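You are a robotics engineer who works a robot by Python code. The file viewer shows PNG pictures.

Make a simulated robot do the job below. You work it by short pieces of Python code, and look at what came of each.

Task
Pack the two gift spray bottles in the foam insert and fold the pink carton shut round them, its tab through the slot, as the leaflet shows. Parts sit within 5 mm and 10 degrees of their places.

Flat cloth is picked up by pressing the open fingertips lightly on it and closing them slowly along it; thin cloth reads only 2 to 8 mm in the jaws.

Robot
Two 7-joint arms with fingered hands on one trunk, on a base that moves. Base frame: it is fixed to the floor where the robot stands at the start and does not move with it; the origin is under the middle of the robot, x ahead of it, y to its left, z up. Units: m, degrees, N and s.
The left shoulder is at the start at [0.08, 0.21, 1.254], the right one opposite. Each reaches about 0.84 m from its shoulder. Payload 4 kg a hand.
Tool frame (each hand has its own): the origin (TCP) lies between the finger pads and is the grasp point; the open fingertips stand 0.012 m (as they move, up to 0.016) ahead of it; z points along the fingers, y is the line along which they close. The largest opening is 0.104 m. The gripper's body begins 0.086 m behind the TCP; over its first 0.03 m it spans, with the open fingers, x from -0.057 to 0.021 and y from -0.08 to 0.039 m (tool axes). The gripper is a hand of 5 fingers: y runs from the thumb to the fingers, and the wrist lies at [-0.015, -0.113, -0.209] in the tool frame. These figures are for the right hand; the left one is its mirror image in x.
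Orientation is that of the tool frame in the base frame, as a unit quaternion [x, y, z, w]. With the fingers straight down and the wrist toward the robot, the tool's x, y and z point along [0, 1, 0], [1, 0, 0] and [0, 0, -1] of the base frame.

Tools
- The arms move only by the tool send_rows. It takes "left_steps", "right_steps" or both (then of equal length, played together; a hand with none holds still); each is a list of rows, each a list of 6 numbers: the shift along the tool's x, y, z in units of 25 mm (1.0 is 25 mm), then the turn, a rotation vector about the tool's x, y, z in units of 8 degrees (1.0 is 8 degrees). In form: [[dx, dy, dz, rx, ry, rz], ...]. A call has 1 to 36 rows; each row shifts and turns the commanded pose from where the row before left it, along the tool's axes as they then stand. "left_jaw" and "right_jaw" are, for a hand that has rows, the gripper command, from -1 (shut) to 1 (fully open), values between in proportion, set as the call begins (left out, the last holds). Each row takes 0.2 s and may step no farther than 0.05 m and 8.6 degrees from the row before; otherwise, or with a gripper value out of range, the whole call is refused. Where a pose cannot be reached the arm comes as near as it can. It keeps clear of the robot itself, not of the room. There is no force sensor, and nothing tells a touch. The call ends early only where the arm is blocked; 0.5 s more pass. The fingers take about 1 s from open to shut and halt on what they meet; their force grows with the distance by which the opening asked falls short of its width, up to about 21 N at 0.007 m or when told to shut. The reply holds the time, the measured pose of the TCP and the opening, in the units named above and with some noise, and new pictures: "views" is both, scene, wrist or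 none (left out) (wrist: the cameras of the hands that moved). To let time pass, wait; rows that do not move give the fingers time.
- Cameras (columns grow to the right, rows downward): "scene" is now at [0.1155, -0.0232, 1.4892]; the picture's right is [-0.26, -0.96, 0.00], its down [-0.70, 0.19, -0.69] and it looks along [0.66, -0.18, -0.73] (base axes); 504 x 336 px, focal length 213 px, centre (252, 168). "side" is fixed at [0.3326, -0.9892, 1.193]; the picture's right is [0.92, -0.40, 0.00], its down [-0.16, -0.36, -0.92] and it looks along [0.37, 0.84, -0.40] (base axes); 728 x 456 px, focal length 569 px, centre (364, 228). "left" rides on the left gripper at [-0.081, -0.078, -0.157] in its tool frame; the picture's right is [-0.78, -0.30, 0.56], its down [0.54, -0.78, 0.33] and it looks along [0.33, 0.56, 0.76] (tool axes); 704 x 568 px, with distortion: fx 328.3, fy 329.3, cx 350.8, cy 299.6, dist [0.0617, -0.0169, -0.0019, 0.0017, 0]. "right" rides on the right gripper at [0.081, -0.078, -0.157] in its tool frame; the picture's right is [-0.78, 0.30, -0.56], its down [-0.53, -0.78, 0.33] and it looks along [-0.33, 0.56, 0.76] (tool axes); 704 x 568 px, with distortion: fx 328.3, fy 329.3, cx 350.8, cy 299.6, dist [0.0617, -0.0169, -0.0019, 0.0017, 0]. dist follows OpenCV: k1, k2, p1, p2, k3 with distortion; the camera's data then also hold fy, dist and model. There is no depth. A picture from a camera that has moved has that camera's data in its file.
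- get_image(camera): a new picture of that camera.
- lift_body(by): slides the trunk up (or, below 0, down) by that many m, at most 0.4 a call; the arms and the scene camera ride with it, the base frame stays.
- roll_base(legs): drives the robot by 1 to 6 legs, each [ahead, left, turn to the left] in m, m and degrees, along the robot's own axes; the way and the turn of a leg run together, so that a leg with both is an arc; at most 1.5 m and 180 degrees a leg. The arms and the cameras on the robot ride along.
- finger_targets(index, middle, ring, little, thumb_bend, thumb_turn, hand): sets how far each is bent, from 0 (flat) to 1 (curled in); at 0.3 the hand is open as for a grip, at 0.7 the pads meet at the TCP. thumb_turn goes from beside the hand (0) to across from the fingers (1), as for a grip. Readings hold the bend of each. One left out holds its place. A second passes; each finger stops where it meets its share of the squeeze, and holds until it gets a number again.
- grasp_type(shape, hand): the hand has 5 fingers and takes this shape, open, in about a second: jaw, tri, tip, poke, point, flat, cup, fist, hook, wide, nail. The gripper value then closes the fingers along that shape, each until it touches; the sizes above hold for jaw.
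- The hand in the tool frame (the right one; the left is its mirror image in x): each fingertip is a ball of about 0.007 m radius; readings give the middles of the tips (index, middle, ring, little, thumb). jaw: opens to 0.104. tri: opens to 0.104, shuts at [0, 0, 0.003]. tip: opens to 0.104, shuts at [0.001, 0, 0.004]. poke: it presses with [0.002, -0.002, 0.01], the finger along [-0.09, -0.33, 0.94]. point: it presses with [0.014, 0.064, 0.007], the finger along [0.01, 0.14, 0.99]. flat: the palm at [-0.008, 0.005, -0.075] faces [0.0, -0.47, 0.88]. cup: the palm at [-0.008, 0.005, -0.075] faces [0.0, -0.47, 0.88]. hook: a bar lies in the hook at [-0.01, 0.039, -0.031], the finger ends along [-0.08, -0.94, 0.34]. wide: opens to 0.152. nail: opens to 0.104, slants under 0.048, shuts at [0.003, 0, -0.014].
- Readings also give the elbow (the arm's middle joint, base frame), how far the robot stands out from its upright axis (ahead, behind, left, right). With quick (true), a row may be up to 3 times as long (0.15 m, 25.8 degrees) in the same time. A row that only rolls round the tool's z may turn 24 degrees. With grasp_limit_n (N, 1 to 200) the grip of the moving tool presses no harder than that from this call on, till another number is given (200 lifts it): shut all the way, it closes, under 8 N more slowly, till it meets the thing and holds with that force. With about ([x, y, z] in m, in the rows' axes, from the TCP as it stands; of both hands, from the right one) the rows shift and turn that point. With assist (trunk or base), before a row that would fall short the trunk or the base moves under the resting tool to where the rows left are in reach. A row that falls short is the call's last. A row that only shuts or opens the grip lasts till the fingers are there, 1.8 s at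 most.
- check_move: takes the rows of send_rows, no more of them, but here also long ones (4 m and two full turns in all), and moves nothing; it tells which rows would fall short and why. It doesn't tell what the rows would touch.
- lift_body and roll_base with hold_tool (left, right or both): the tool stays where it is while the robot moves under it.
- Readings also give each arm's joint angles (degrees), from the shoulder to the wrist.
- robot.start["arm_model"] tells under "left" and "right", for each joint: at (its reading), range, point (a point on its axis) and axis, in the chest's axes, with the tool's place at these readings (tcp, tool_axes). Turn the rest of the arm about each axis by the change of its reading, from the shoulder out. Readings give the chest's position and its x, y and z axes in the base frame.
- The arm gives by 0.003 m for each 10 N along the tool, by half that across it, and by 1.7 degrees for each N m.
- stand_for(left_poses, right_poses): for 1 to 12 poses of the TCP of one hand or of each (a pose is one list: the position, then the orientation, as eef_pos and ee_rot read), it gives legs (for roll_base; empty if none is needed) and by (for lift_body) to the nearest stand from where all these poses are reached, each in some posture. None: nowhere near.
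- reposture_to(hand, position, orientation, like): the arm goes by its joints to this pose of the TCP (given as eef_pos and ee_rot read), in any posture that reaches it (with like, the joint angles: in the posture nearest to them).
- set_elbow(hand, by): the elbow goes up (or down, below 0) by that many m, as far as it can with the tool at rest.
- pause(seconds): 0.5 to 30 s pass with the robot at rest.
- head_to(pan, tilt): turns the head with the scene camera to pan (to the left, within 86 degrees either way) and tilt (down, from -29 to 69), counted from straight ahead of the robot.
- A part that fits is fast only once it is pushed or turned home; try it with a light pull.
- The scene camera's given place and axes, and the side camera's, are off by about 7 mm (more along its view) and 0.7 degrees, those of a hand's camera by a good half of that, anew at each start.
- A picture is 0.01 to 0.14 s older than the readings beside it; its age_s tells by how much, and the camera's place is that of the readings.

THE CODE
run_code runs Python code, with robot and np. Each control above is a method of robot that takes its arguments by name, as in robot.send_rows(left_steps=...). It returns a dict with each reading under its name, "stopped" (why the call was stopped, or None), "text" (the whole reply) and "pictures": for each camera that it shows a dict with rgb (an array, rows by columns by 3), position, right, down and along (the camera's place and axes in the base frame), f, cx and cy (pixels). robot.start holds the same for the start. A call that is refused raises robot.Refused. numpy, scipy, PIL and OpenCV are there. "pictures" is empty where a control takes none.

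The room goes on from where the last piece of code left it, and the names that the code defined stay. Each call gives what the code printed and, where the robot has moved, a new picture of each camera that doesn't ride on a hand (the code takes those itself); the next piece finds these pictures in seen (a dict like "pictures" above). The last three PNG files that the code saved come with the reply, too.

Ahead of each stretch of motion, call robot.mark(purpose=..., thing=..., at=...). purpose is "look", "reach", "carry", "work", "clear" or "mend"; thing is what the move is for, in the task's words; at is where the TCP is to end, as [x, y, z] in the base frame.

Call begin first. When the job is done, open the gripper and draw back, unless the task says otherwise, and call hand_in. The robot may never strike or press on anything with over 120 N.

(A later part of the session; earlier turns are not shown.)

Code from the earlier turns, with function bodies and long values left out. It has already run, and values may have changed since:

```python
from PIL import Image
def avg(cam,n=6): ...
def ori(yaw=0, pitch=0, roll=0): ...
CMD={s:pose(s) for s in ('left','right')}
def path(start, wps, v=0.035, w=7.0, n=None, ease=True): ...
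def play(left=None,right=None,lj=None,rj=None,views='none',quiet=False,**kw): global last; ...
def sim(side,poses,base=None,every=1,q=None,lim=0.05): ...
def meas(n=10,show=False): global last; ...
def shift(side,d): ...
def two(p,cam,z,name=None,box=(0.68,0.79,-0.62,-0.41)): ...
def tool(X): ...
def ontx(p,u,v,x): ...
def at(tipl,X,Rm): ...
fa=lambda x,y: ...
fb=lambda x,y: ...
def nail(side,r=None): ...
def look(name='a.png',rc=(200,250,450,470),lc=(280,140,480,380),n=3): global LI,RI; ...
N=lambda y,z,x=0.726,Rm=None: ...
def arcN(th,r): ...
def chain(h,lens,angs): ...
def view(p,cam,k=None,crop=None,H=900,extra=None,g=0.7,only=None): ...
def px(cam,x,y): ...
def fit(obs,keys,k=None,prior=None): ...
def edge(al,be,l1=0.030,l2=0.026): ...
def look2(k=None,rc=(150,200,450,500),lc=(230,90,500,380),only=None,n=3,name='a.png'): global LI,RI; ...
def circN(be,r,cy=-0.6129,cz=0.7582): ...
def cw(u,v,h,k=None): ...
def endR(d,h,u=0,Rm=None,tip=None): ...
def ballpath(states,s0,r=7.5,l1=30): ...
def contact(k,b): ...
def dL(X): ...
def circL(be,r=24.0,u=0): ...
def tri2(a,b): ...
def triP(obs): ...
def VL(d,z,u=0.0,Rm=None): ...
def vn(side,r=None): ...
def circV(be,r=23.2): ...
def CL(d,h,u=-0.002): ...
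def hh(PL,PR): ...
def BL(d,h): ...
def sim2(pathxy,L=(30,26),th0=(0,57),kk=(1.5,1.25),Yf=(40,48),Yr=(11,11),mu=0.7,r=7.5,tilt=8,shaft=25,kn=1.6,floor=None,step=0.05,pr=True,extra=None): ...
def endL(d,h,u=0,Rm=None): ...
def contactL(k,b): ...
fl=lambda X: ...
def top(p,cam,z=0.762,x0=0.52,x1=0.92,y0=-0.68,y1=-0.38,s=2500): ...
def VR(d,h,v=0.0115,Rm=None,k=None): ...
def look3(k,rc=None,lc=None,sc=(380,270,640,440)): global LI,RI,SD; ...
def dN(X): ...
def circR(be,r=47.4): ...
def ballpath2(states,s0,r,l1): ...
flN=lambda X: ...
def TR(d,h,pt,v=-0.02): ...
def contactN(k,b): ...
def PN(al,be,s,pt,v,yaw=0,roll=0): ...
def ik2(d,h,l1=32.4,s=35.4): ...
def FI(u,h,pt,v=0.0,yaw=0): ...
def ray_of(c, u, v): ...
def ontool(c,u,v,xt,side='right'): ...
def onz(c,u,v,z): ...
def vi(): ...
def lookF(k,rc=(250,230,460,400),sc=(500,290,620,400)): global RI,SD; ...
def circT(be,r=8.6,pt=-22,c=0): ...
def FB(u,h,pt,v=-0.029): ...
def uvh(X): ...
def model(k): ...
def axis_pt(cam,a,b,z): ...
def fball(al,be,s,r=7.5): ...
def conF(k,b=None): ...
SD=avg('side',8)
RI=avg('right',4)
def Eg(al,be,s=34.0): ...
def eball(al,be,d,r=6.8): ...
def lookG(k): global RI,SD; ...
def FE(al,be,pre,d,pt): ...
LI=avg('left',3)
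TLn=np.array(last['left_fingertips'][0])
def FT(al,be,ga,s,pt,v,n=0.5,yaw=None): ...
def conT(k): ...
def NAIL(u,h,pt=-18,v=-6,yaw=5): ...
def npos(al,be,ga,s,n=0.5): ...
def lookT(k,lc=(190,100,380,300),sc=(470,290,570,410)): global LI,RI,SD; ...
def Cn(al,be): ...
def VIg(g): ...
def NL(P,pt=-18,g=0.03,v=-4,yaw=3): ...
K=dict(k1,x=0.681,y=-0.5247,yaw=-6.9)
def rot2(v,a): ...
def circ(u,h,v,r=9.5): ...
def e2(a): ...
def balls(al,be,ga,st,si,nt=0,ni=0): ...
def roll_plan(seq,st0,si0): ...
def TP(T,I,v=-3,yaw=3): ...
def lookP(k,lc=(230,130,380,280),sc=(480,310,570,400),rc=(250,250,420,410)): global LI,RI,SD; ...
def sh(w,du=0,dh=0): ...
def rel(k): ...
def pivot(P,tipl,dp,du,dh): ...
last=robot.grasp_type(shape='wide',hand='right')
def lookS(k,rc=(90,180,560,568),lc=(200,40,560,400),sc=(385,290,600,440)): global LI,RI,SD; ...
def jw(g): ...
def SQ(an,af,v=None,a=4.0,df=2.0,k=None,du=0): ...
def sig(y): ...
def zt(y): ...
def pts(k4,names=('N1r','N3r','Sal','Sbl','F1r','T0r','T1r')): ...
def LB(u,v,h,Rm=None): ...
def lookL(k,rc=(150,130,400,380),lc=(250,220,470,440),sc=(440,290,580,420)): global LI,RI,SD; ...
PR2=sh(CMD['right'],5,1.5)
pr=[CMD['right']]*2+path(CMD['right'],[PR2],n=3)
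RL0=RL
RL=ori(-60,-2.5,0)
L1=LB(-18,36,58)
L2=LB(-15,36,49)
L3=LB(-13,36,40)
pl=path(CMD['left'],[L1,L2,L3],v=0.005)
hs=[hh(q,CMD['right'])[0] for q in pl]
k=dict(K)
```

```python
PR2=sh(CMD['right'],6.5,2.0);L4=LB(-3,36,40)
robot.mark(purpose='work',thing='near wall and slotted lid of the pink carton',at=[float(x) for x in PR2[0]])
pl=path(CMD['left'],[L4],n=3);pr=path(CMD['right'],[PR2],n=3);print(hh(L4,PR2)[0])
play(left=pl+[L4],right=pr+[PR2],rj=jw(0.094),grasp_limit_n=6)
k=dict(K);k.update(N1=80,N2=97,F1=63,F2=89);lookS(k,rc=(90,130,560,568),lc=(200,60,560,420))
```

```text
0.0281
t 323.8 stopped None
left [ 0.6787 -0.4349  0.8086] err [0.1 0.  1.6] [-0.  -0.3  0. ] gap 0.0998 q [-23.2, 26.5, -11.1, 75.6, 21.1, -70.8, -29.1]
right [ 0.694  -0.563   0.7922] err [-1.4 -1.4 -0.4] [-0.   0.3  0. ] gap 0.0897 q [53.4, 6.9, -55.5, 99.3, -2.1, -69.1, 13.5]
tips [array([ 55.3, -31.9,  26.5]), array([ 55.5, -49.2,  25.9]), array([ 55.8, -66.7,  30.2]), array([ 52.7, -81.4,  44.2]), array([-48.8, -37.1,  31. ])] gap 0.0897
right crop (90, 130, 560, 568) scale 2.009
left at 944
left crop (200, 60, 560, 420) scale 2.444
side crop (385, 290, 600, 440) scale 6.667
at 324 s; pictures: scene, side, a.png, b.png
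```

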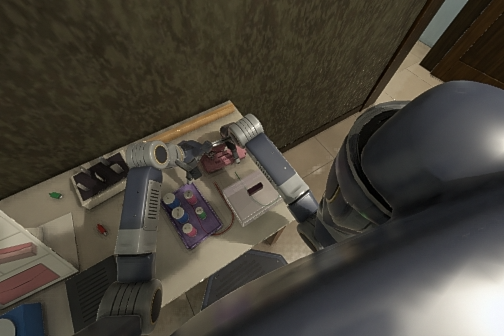

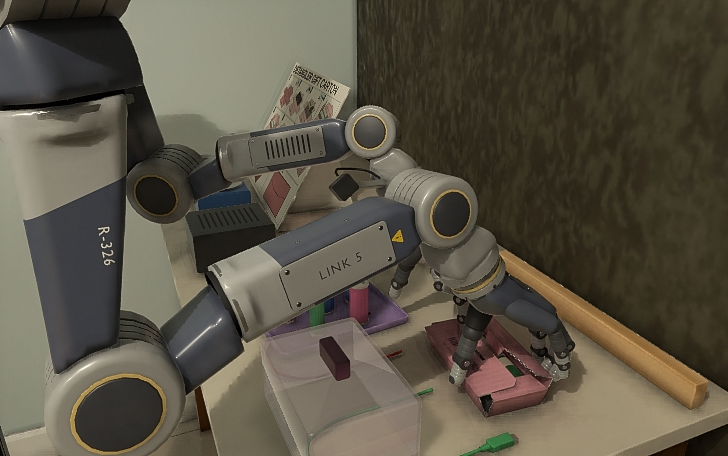

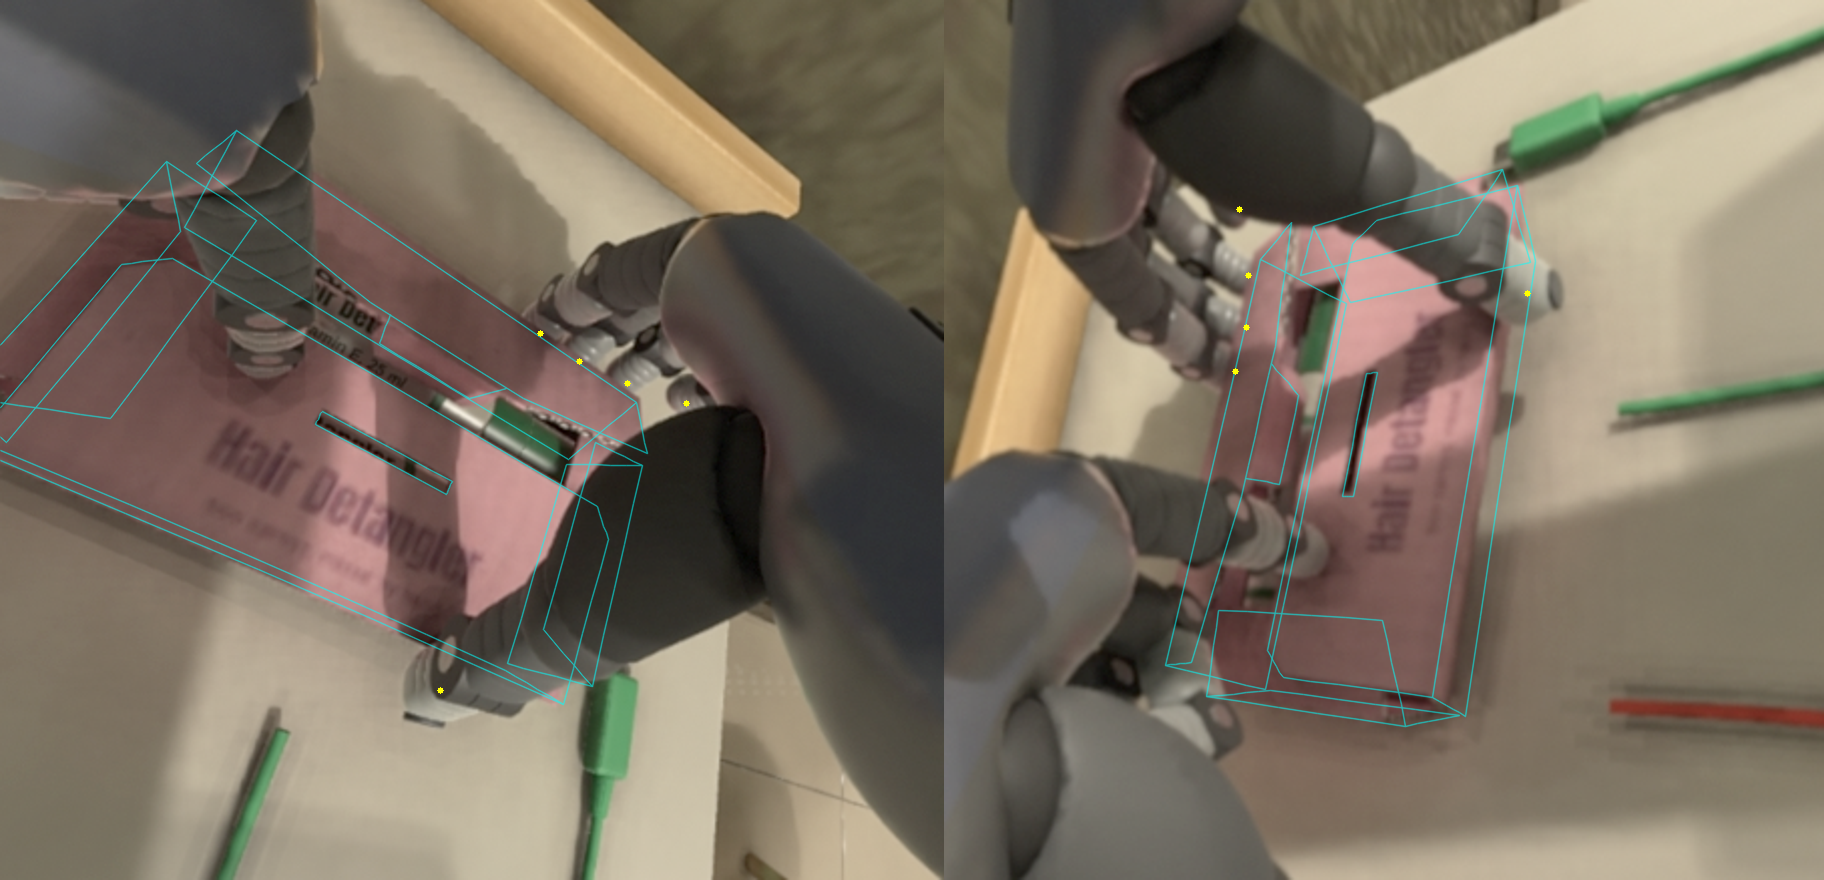

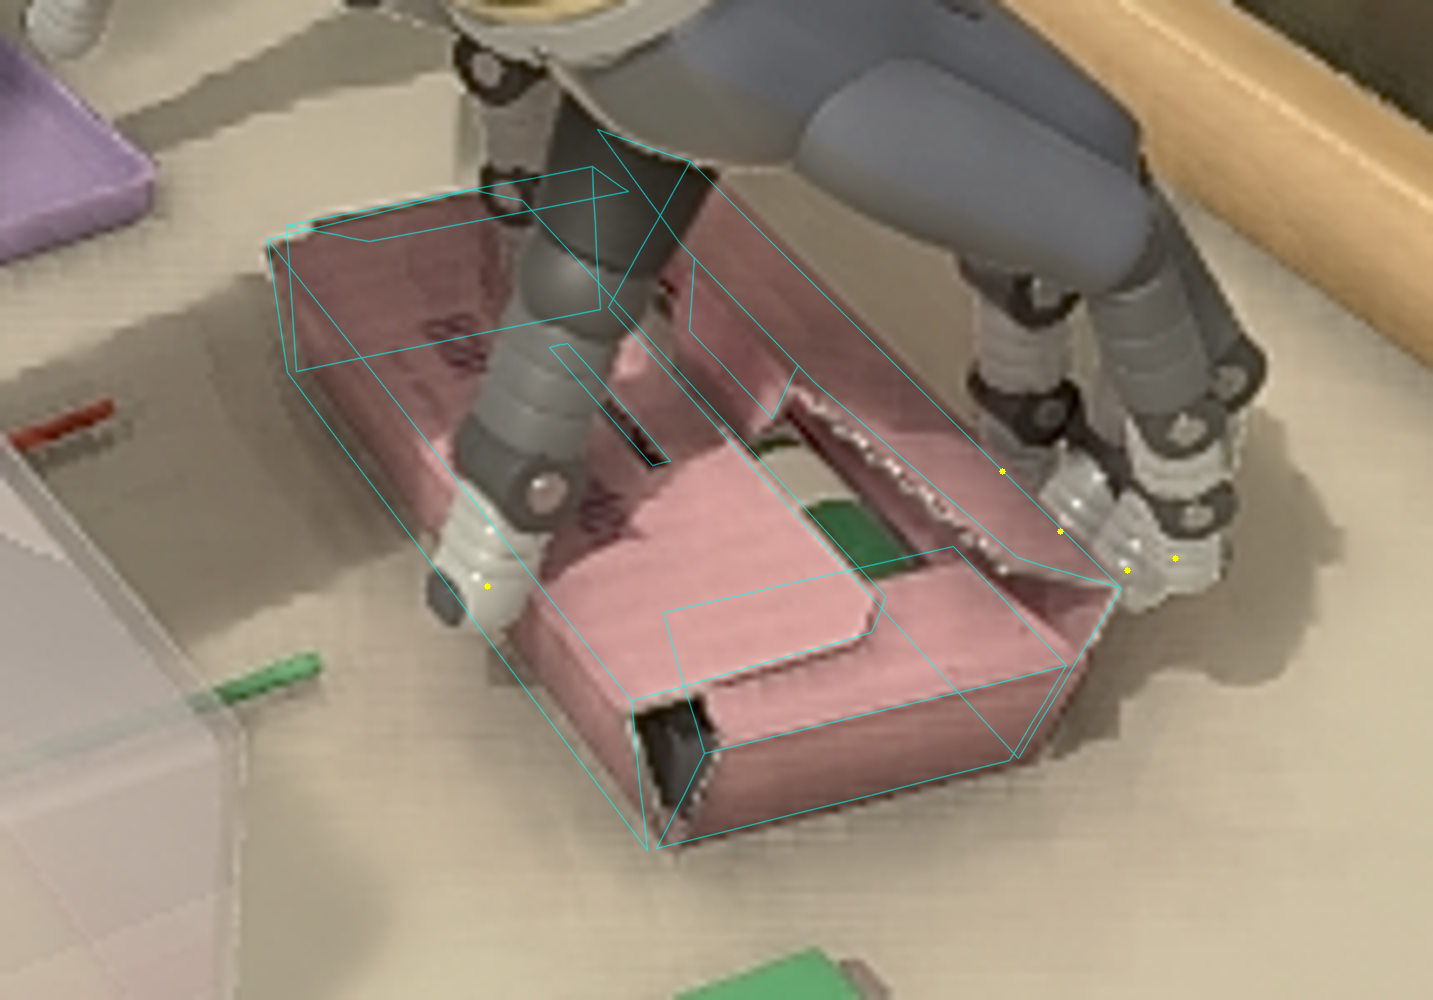

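```python
LO=944
obs=[('R0n',px('side',676,848)),('N1r',px('side',630,709)),('N2r',px('side',868,637)),('N3r',px('side',876,603)),('N1l',px('side',265,249)),('F1r',px('side',1120,586)),('F2r',px('side',1008,572)),('T0r',px('side',786,395)),('T1r',px('side',765,430)),
('N3l',px('right',173,258)),('T1l',px('right',380,340)),('T0l',px('right',382,312)),('F1r',px('right',638,403)),('Sal',px('right',316,422)),('Sbr',px('right',450,484)),
('N1l',px('left',1437-LO,698)),('T0l',px('left',1256-LO,486)),('T1l',px('left',1285-LO,488)),('F1r',px('left',1258-LO,256)),('Sbr',px('left',1367-LO,374)),('Sal',px('left',1355-LO,493))]
k4=fit(obs,['x','y','yaw','N1','N2','F1','F2','F3'],k);pts(k4)
def lookC(k,rc=(240,260,380,380),lc=(290,180,400,290),sc=(470,320,540,385),fresh=True):
    global SD,RI,LI
    if fresh: SD=avg('side',8);LI=avg('left',4);RI=avg('right',4)
    a=view(RI,'right',k,rc,H=850,only='FTNS');print('left at',a.shape[1]);b=view(LI,'left',k,lc,H=850,only='FTNS')
    Image.fromarray(np.hstack([a,b])).save('a.png');Image.fromarray(view(SD,'side',k,sc,H=900,only='FTNS')).save('b.png')
lookC(k4)
```

```text
{'x': 0.6945, 'y': -0.526, 'yaw': -6.4818, 'N1': 73.5459, 'N2': 102.4225, 'F1': 66.1646, 'F2': 93.4063, 'F3': 112.1749} res px [-1.  -0.7 -1.  -0.7 -0.3 -0.5  0.7 -0.9  0.3 -1.2  1.1 -0.2  0.9 -0.4  1.1 -1.9  2.   0.5 -0.2 -0.2 -1.3  1.2  1.2  4.2  0.7 -1.7 -1.3  1.4  0.1 -0.2 -1.7  0.2 -1.  -1.7 -1.4  0.1 -0.4  0.5  0.4
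 -0.3 -0.4  1.5]
{'N1r': (-44.5, 31.1), 'N3r': (6.4, 34.7), 'Sal': (-11.6, 33.4), 'Sbl': (-8.0, 33.6), 'F1r': (49.4, 32.0), 'T0r': (16.5, 44.3), 'T1r': (16.9, 31.1)}
right crop (240, 260, 380, 380) scale 7.083
left at 991
left crop (290, 180, 400, 290) scale 7.727
side crop (470, 320, 540, 385) scale 13.846
at 324 s; pictures: a.png, b.png
```

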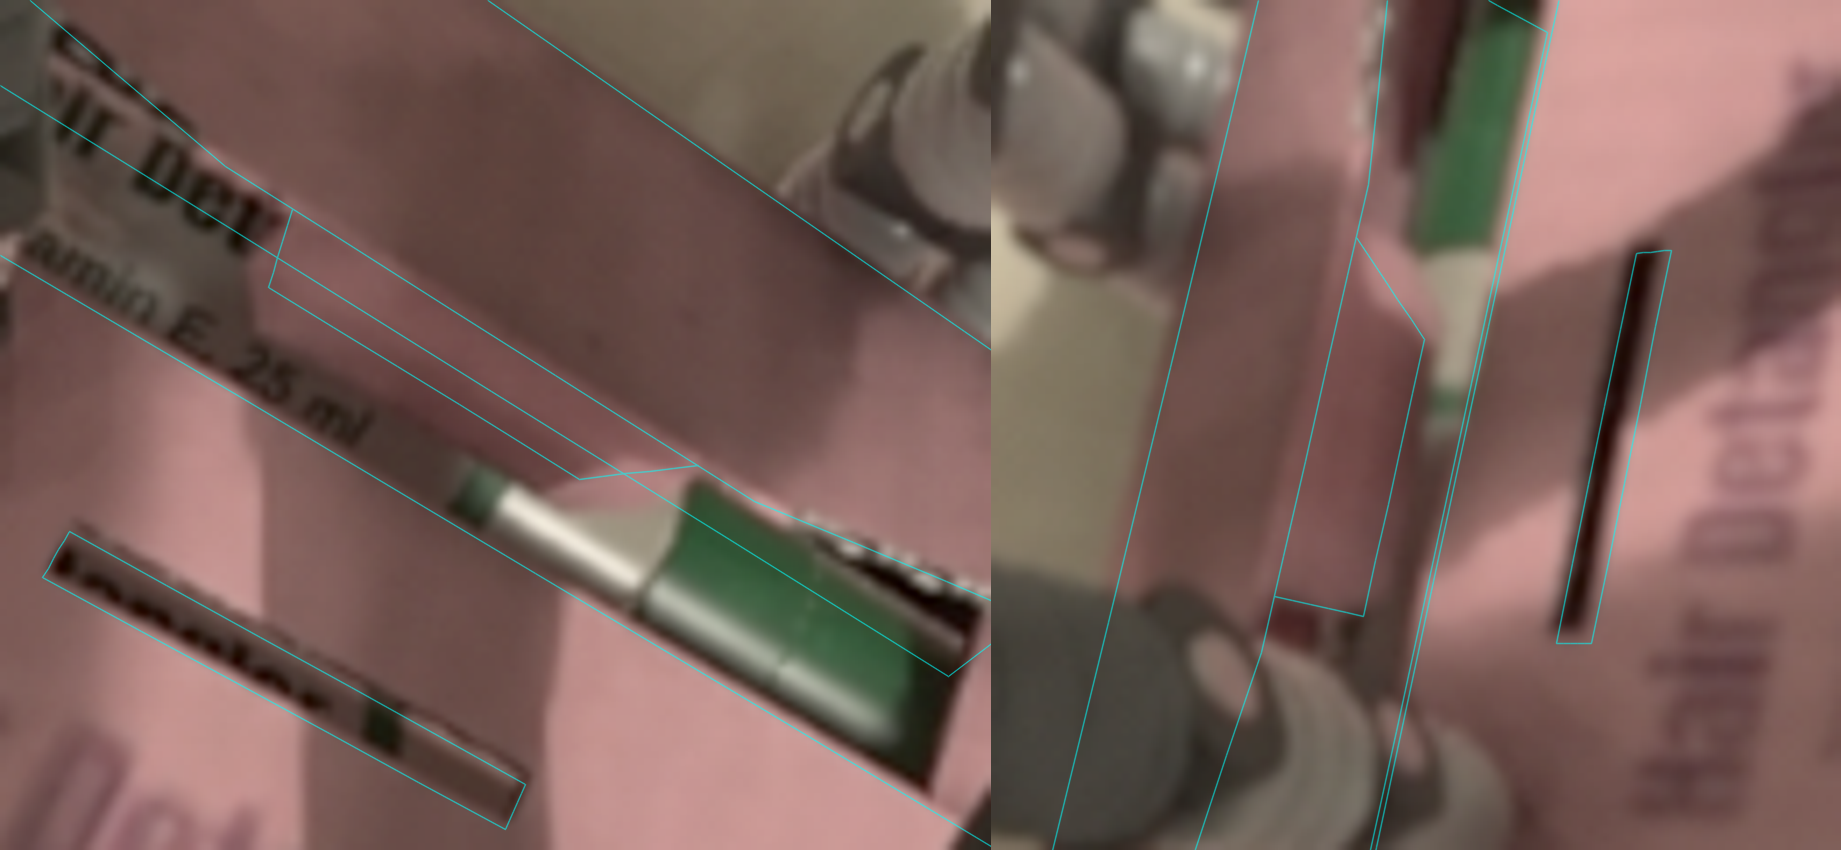

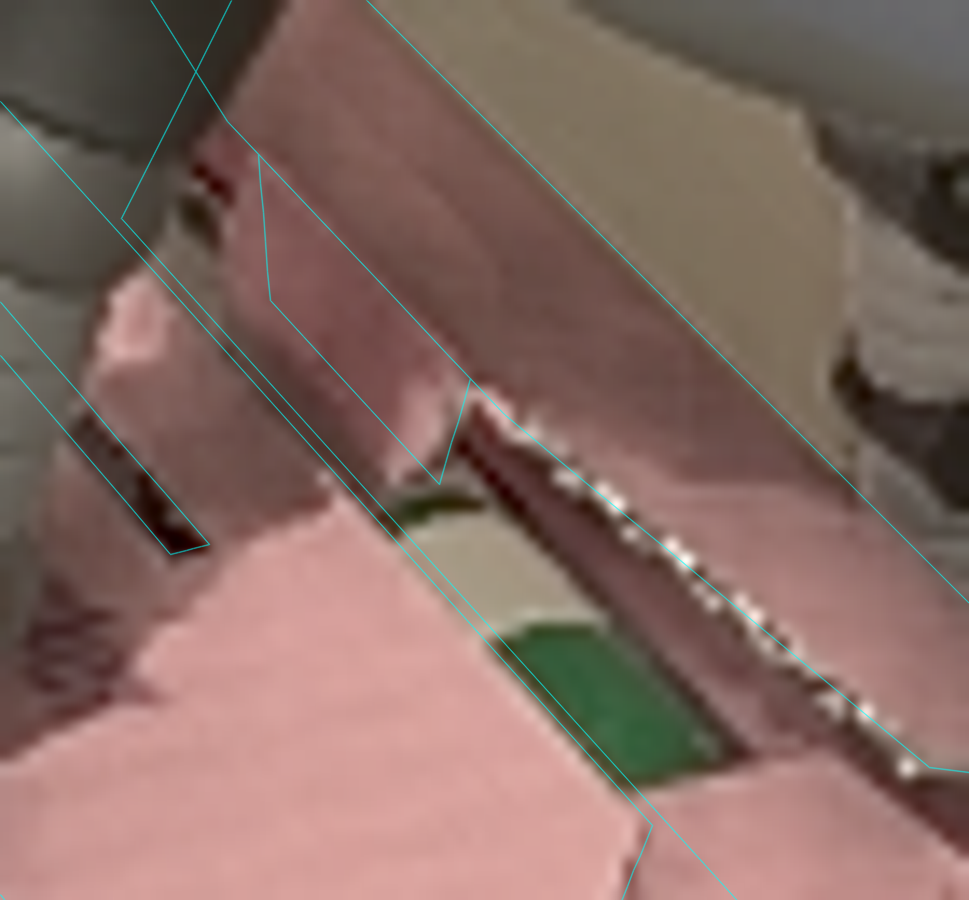

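```python
K.update(k4);K['F3']=101
PR2=pivot(CMD['right'],[0,-0.052,0.003],-6.8,0.8,0.3);print(hh(CMD['left'],PR2)[0])
robot.mark(purpose='work',thing='far wall of the pink carton',at=[float(x) for x in PR2[0]])
play(right=path(CMD['right'],[PR2],n=4))
k=dict(K);k.update(F1=54);lookS(k,rc=(90,130,560,568),lc=(200,60,560,420))
```

```text
0.0245
t 325.4 stopped None
right [ 0.6959 -0.5621  0.7875] err [-0.1 -0.4  0.8] [ 0.2 -0.1  0.1] gap 0.0922 q [50.8, 15.0, -57.2, 94.9, 4.2, -75.7, 18.2]
tips [array([ 55.2, -30.4,  15.7]), array([ 53.8, -47.3,  15.5]), array([ 53.6, -65. ,  19.7]), array([ 53.1, -79.9,  33.8]), array([-50.4, -34.7,  32.9])] gap 0.0922
right crop (90, 130, 560, 568) scale 2.009
left at 944
left crop (200, 60, 560, 420) scale 2.444
side crop (385, 290, 600, 440) scale 6.667
at 325 s; pictures: scene, side, a.png, b.png
```

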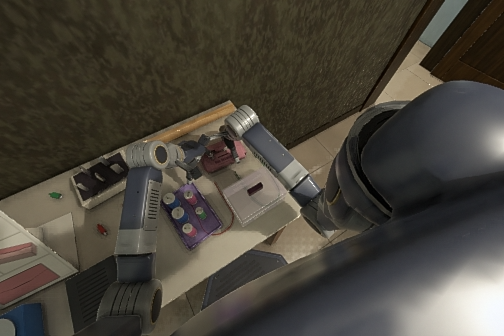

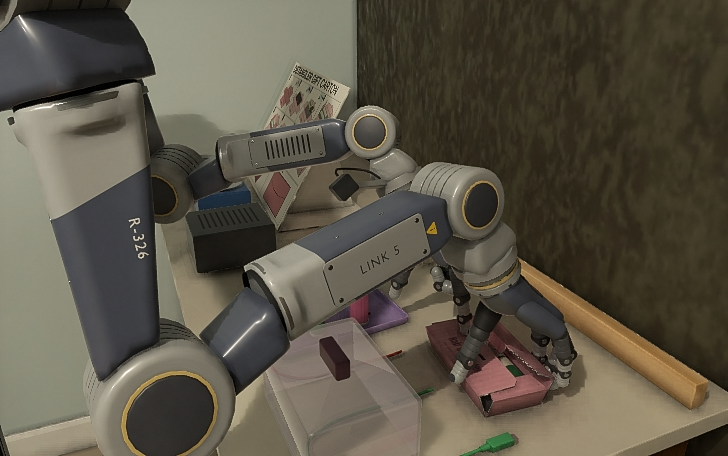

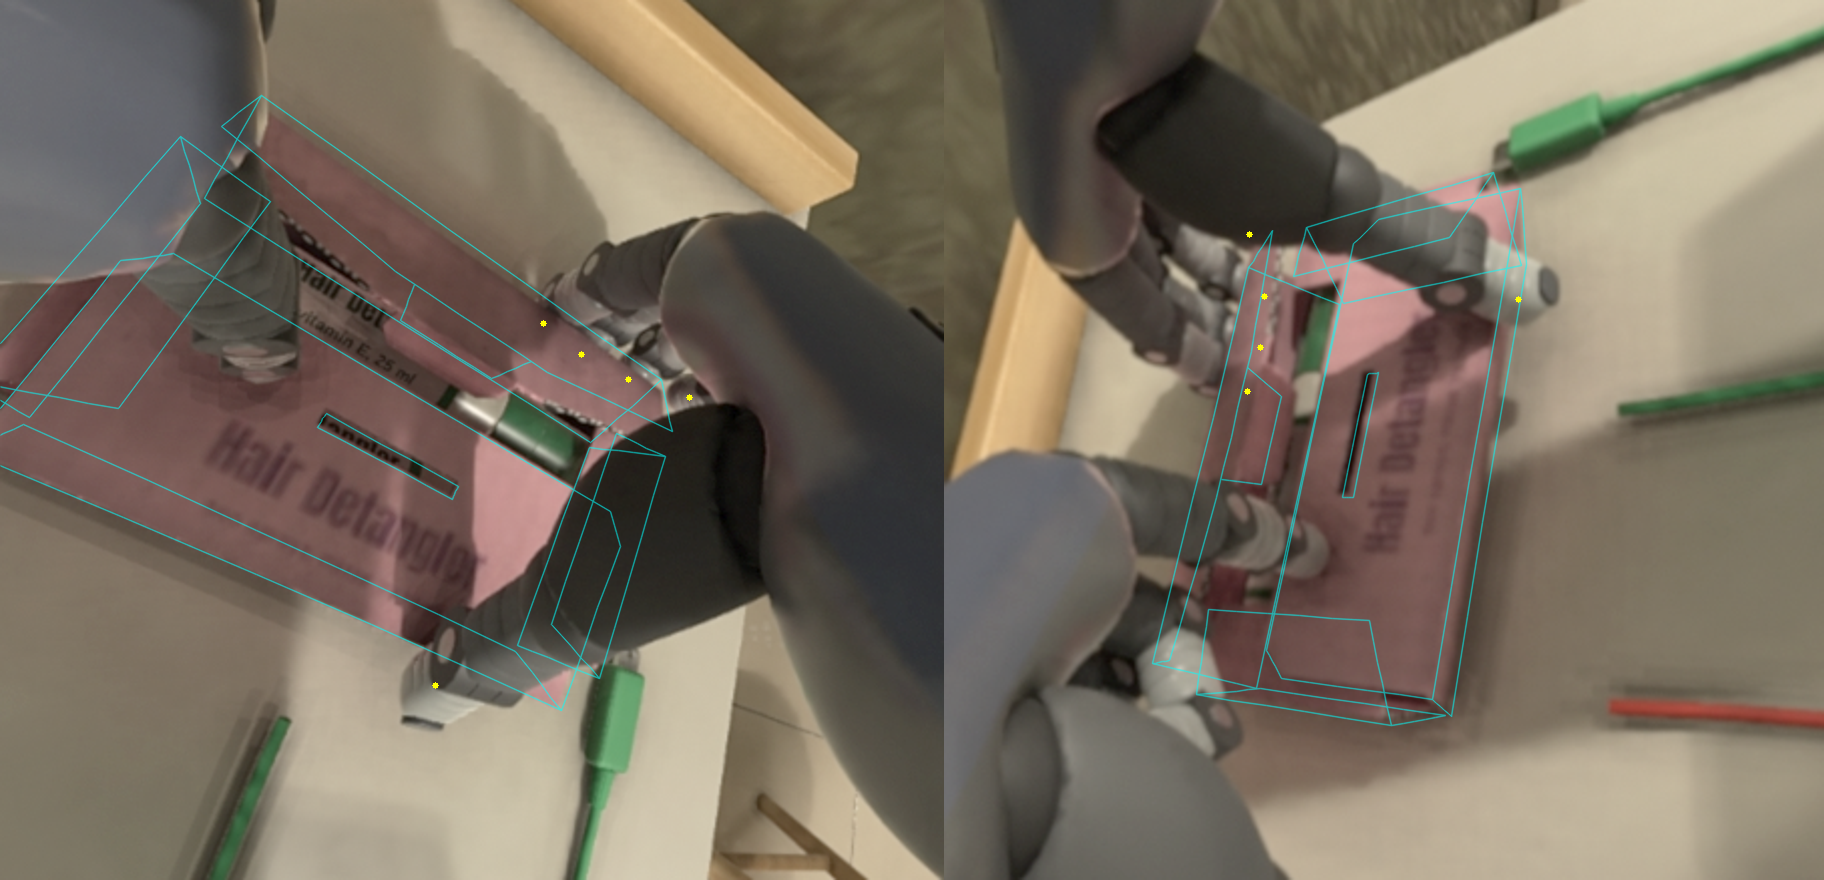

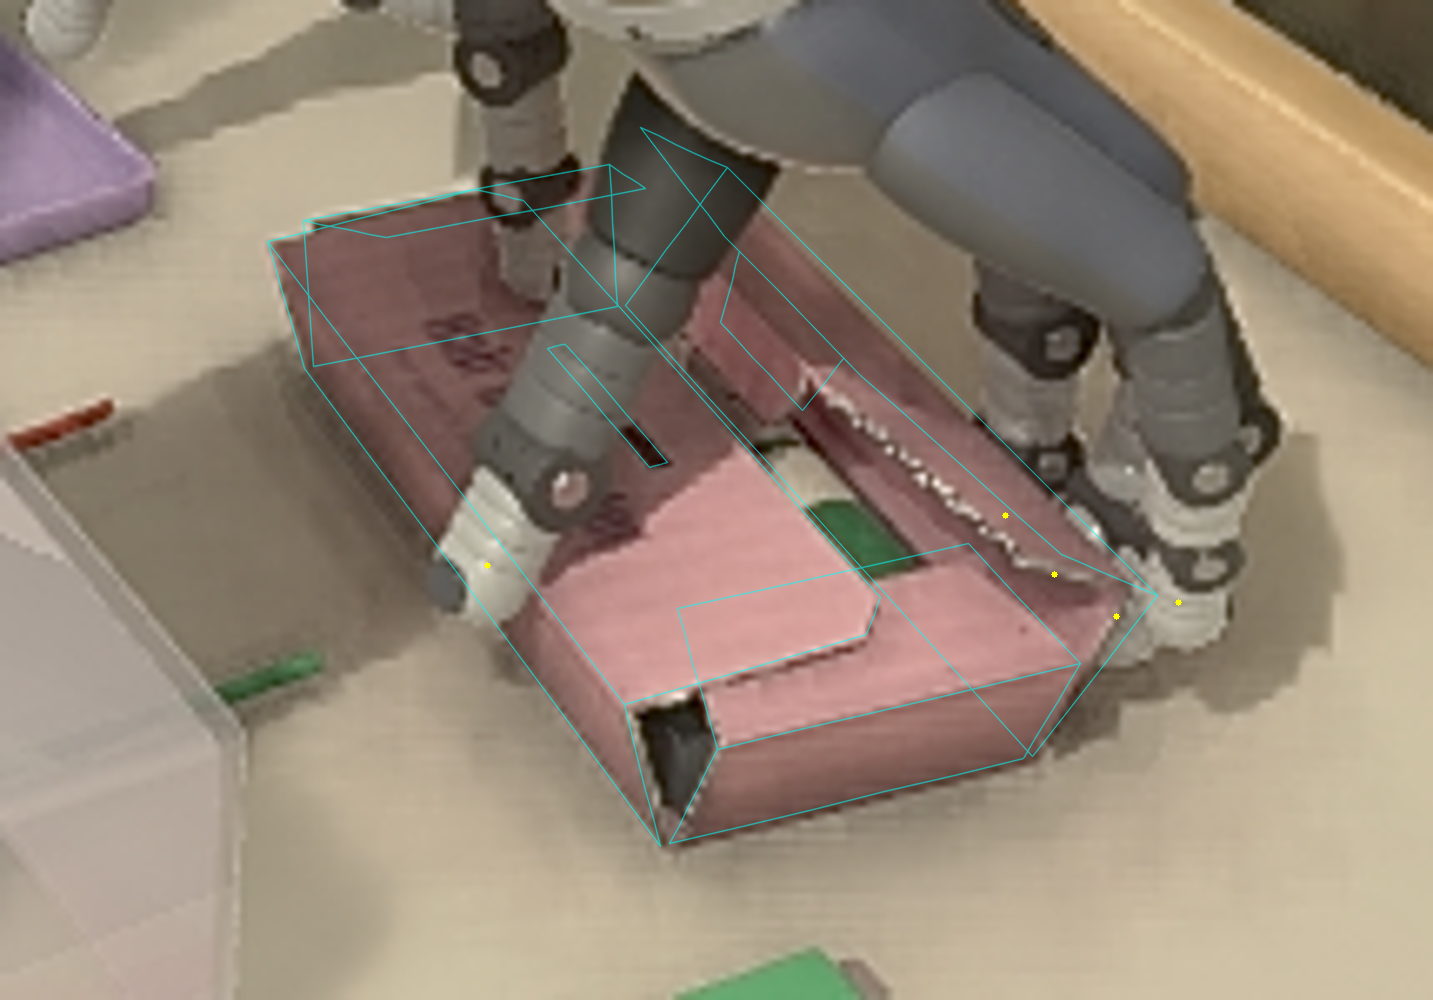

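```python
k=dict(K);k.update(F1=63,F2=92,F3=100)
lookC(k,rc=(245,255,385,375),lc=(290,180,400,290),sc=(480,320,560,392))
```

```text
right crop (245, 255, 385, 375) scale 7.083
left at 991
left crop (290, 180, 400, 290) scale 7.727
side crop (480, 320, 560, 392) scale 12.5
at 325 s; pictures: a.png, b.png
```

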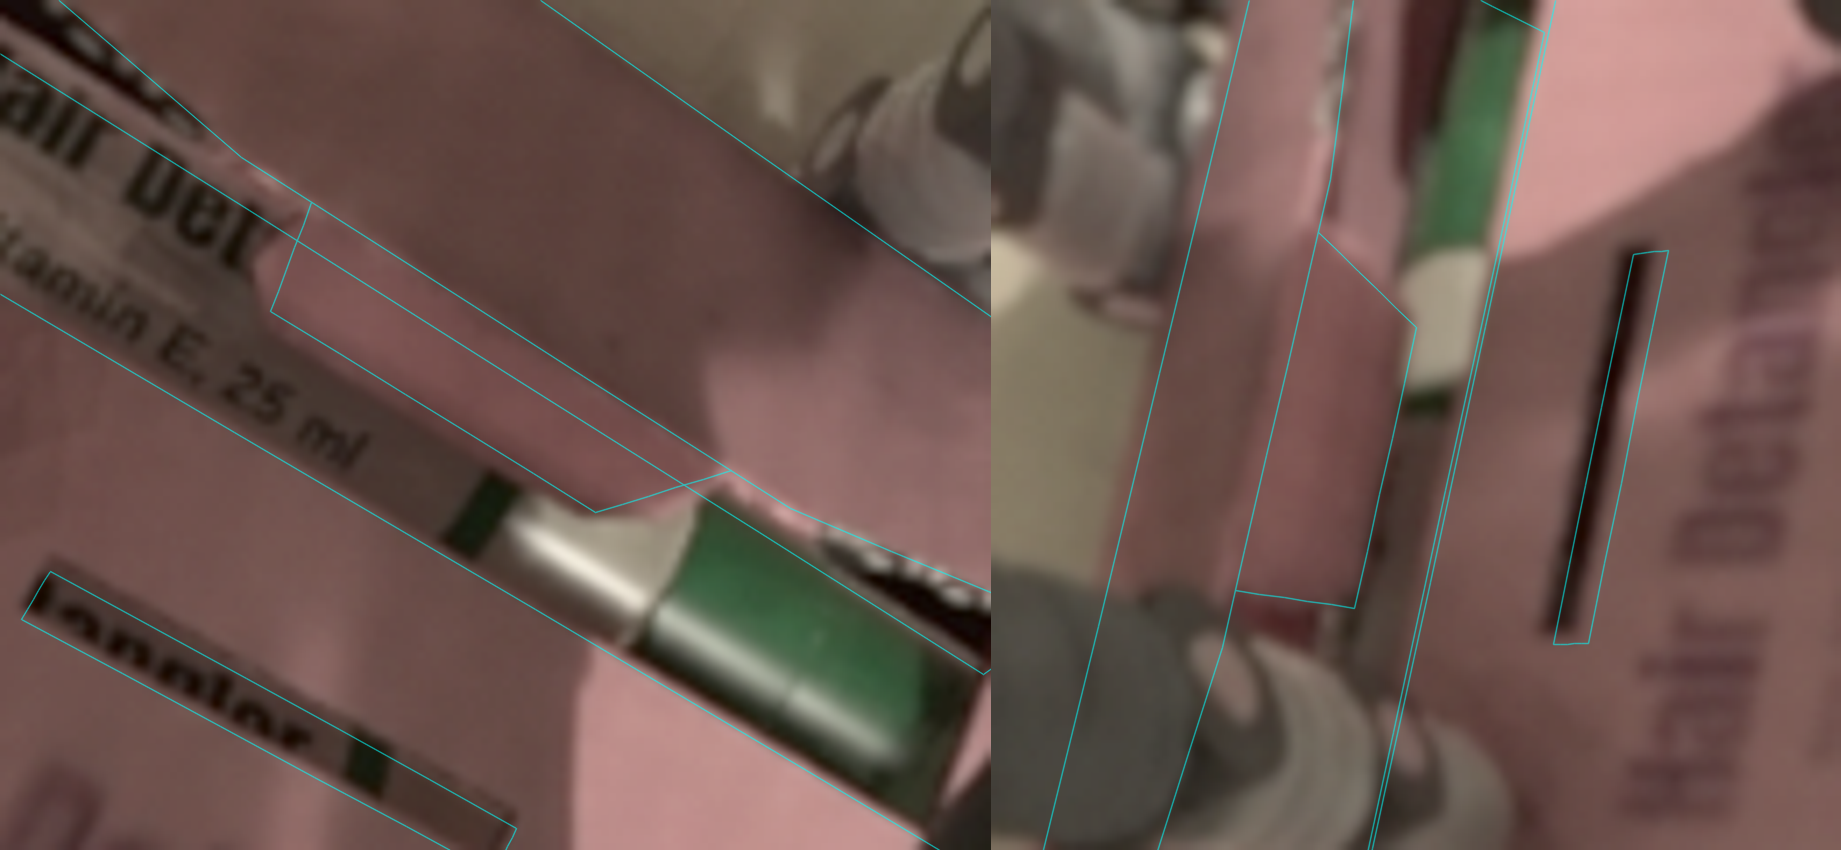

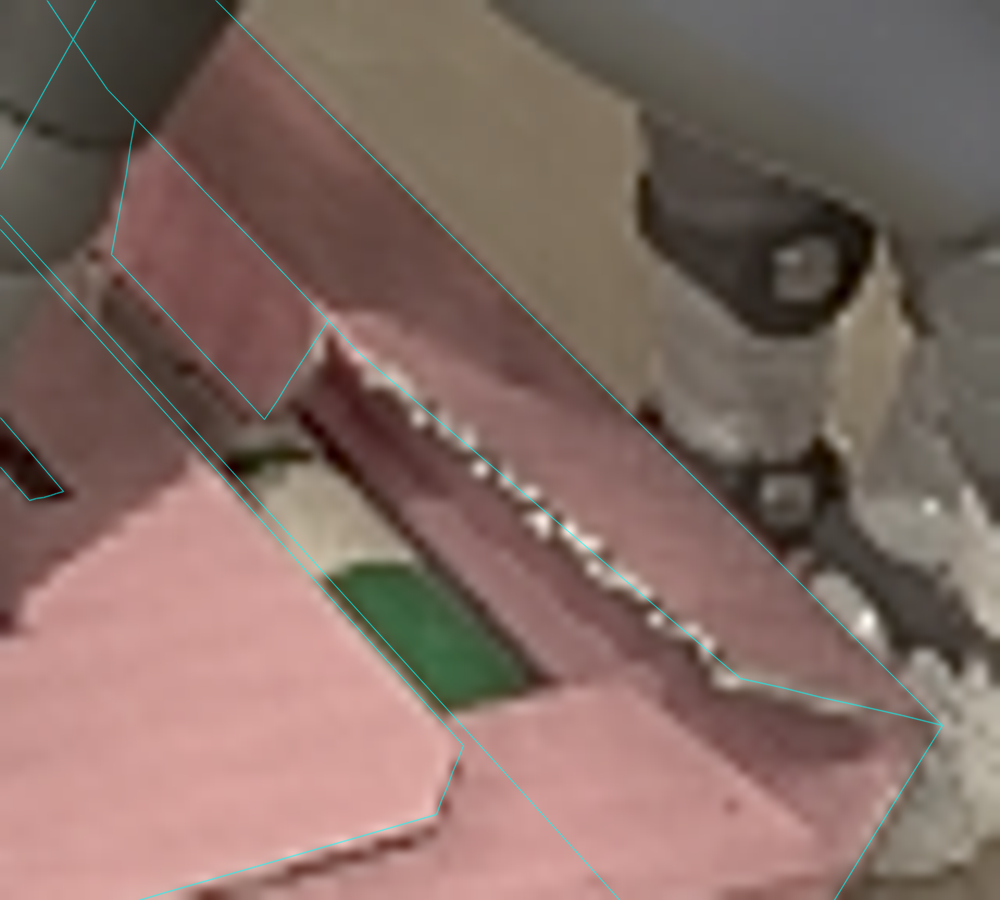

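```python
K.update(k)
u0=uvh(CMD['left'][0]+CMD['left'][1]@TLn);print(u0)
L4=LB(u0[0],u0[1],35.0);L5=LB(u0[0]+7.5,u0[1],34.6)
PR2=sh(CMD['right'],5.0,0.5);print(hh(L5,PR2)[0])
robot.mark(purpose='work',thing='near wall and slotted lid of the pink carton',at=[float(x) for x in PR2[0]])
play(left=path(CMD['left'],[L4],n=2),quiet=True)
pl=path(CMD['left'],[L5],n=3);pr=path(CMD['right'],[PR2],n=3)
play(left=pl+[L5],right=pr+[PR2],rj=jw(0.088),grasp_limit_n=7.5)
k=dict(K);k.update(x=K['x']+0.002,N1=85,N2=98,F1=63);lookS(k,rc=(150,200,450,480),lc=(240,130,460,380),sc=(420,300,580,430))
```

```text
[-6.5 35.9 40. ]
0.0263
t 327.6 stopped None
left [ 0.6869 -0.4353  0.8042] err [0.9 0.5 2.6] [-0.3 -0.4 -0.1] gap 0.0992 q [-23.0, 27.7, -11.0, 73.4, 21.8, -69.8, -30.0]
right [ 0.7014 -0.5625  0.7871] err [ 0.5 -0.3 -0.1] [0.1 0.  0.3] gap 0.0897 q [49.7, 16.5, -56.9, 93.8, 5.1, -75.7, 18.8]
tips [array([ 56.2, -31. ,  15. ]), array([ 57.7, -46.3,  15.6]), array([ 55.9, -64.2,  19.1]), array([ 56.7, -79.4,  33.3]), array([-43.7, -34.8,  31.7])] gap 0.0897
right crop (150, 200, 450, 480) scale 3.143
left at 942
left crop (240, 130, 460, 380) scale 3.52
side crop (420, 300, 580, 430) scale 7.692
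at 328 s; pictures: scene, side, a.png, b.png
```

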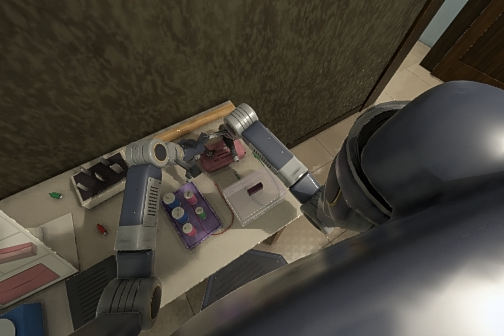

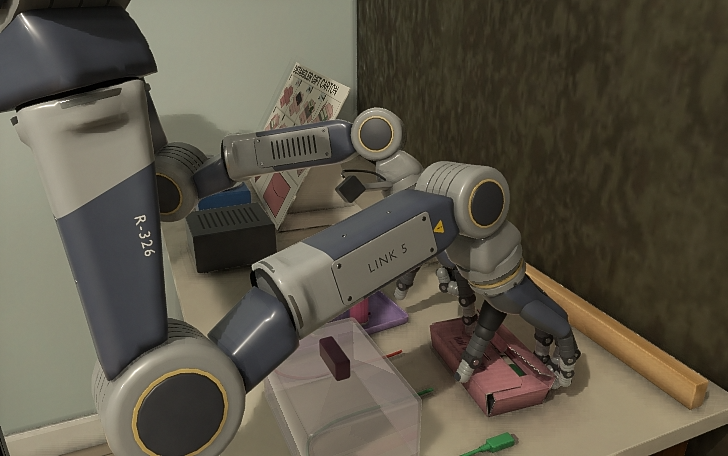

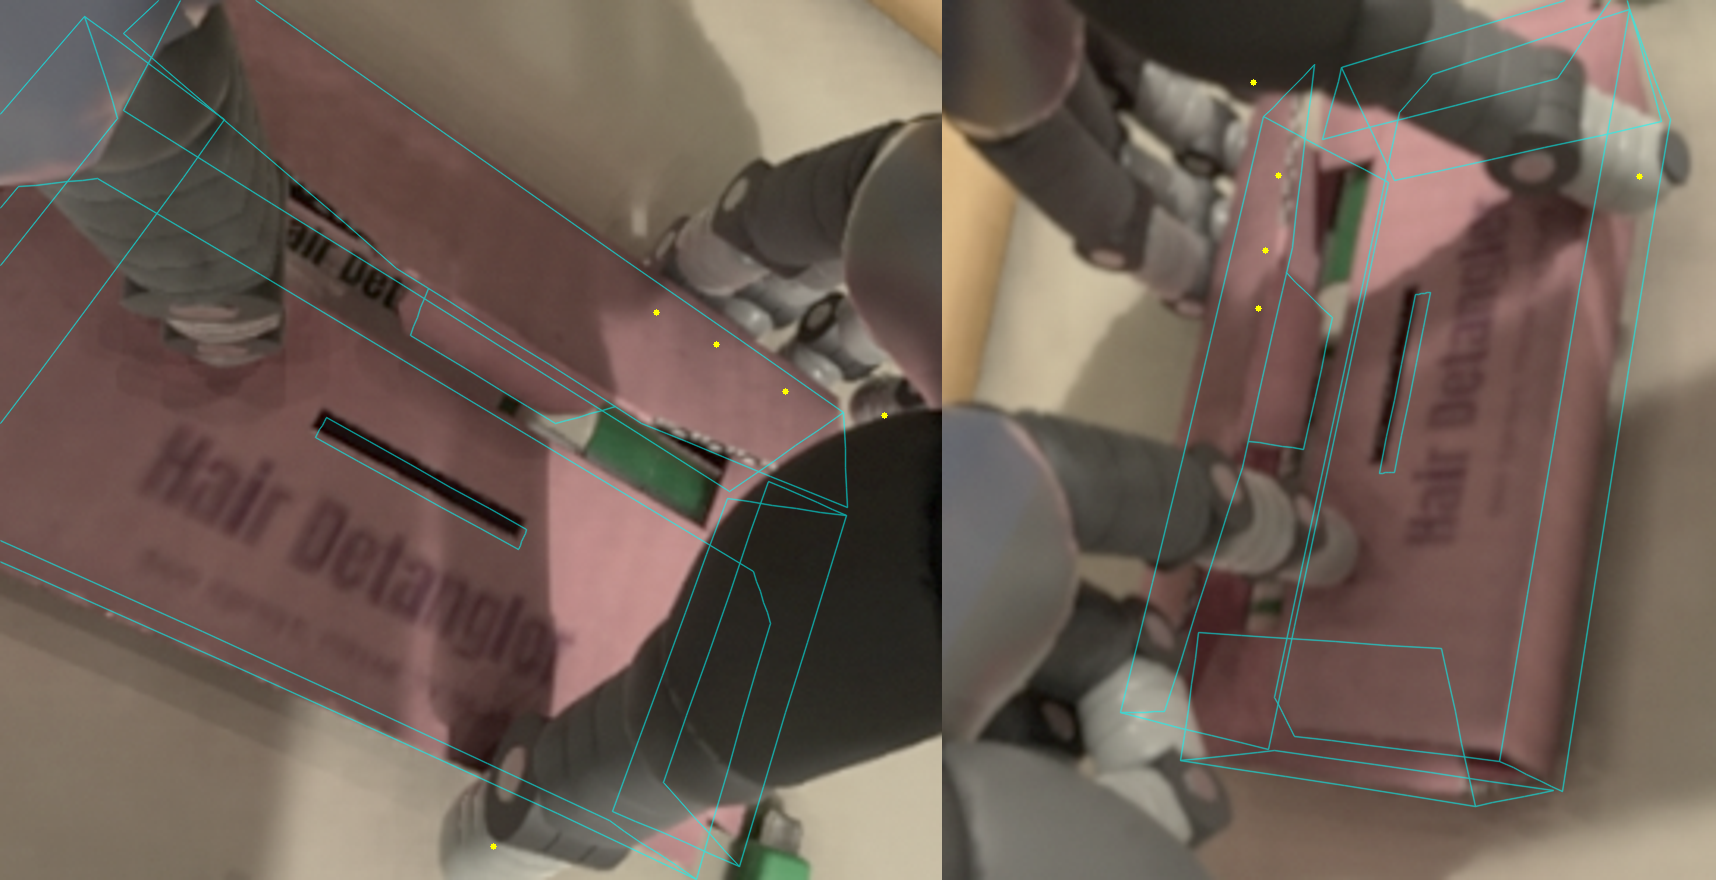

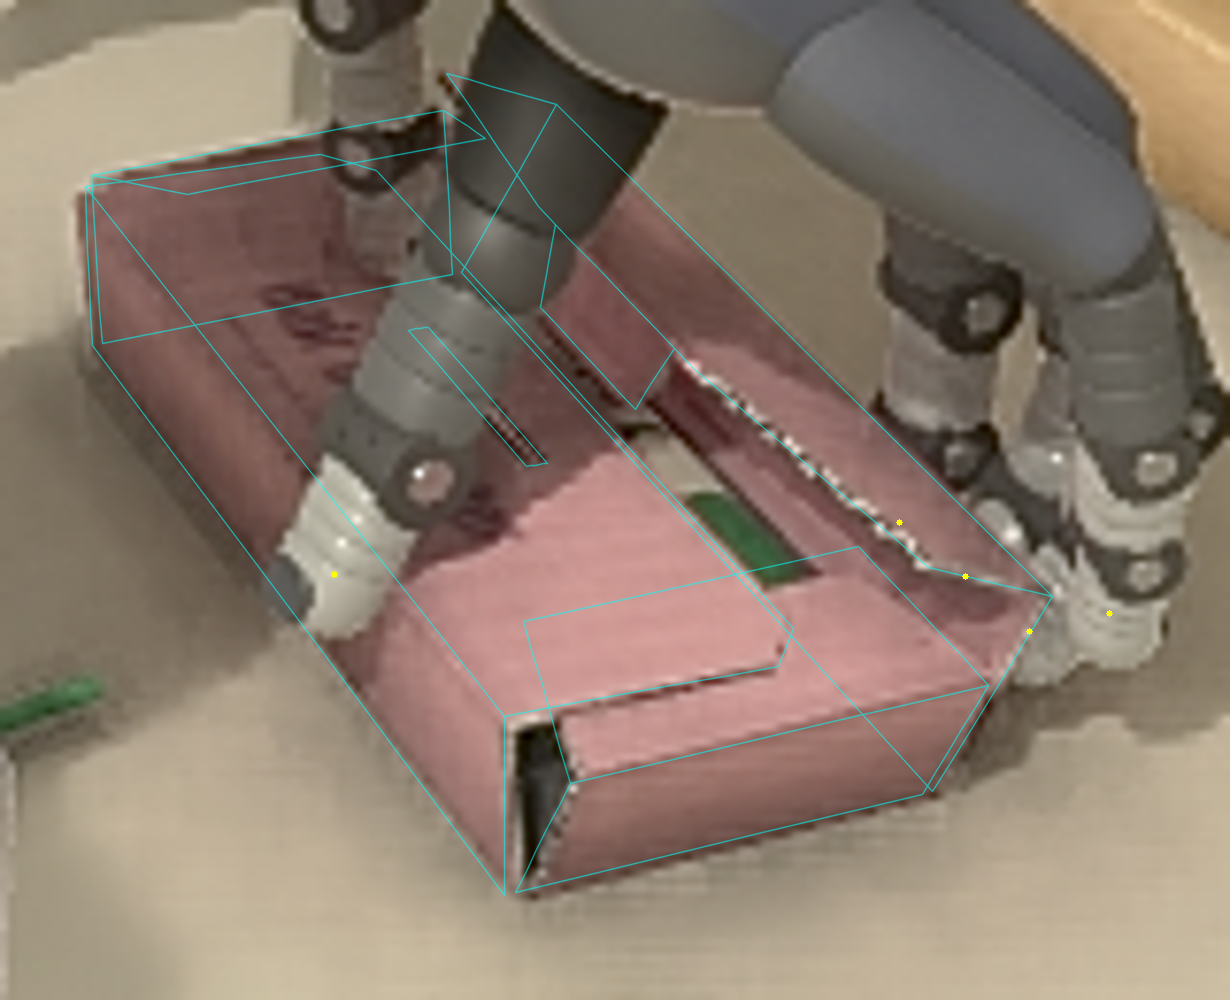

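```python
K.update(k);K['x']+=0.0004
u0=uvh(CMD['left'][0]+CMD['left'][1]@TLn);print(u0)
L5=LB(u0[0]+3.5,u0[1],34.6)
PR2=sh(CMD['right'],2.5,0.5);print(hh(L5,PR2)[0])
pl=path(CMD['left'],[L5],n=3);pr=path(CMD['right'],[PR2],n=3)
play(left=pl+[L5],right=pr+[PR2],rj=jw(0.081),grasp_limit_n=7.5)
k=dict(K);k.update(N1=91,N2=92.5,F1=66);lookS(k,rc=(150,200,450,480),lc=(240,130,460,380),sc=(420,300,580,430))
```

```text
[-1.4 35.6 34.6]
0.0265
t 328.9 stopped None
left [ 0.69   -0.4357  0.8034] err [0.5 0.5 1.8] [-0.3 -0.4  0.3] gap 0.1002 q [-22.9, 27.9, -10.9, 72.8, 21.8, -69.4, -30.2]
right [ 0.7034 -0.5626  0.7889] err [-0.  -0.1  1.2] [0.1 0.  0.2] gap 0.0818 q [49.4, 16.7, -56.8, 93.6, 5.2, -75.7, 19.1]
tips [array([ 51.8, -30.4,  16.9]), array([ 52.1, -47.3,  18.1]), array([ 52.9, -64.5,  21.8]), array([ 53.5, -78.3,  33.7]), array([-39.4, -34.9,  32.1])] gap 0.0818
right crop (150, 200, 450, 480) scale 3.143
left at 942
left crop (240, 130, 460, 380) scale 3.52
side crop (420, 300, 580, 430) scale 7.692
at 329 s; pictures: scene, side, a.png, b.png
```

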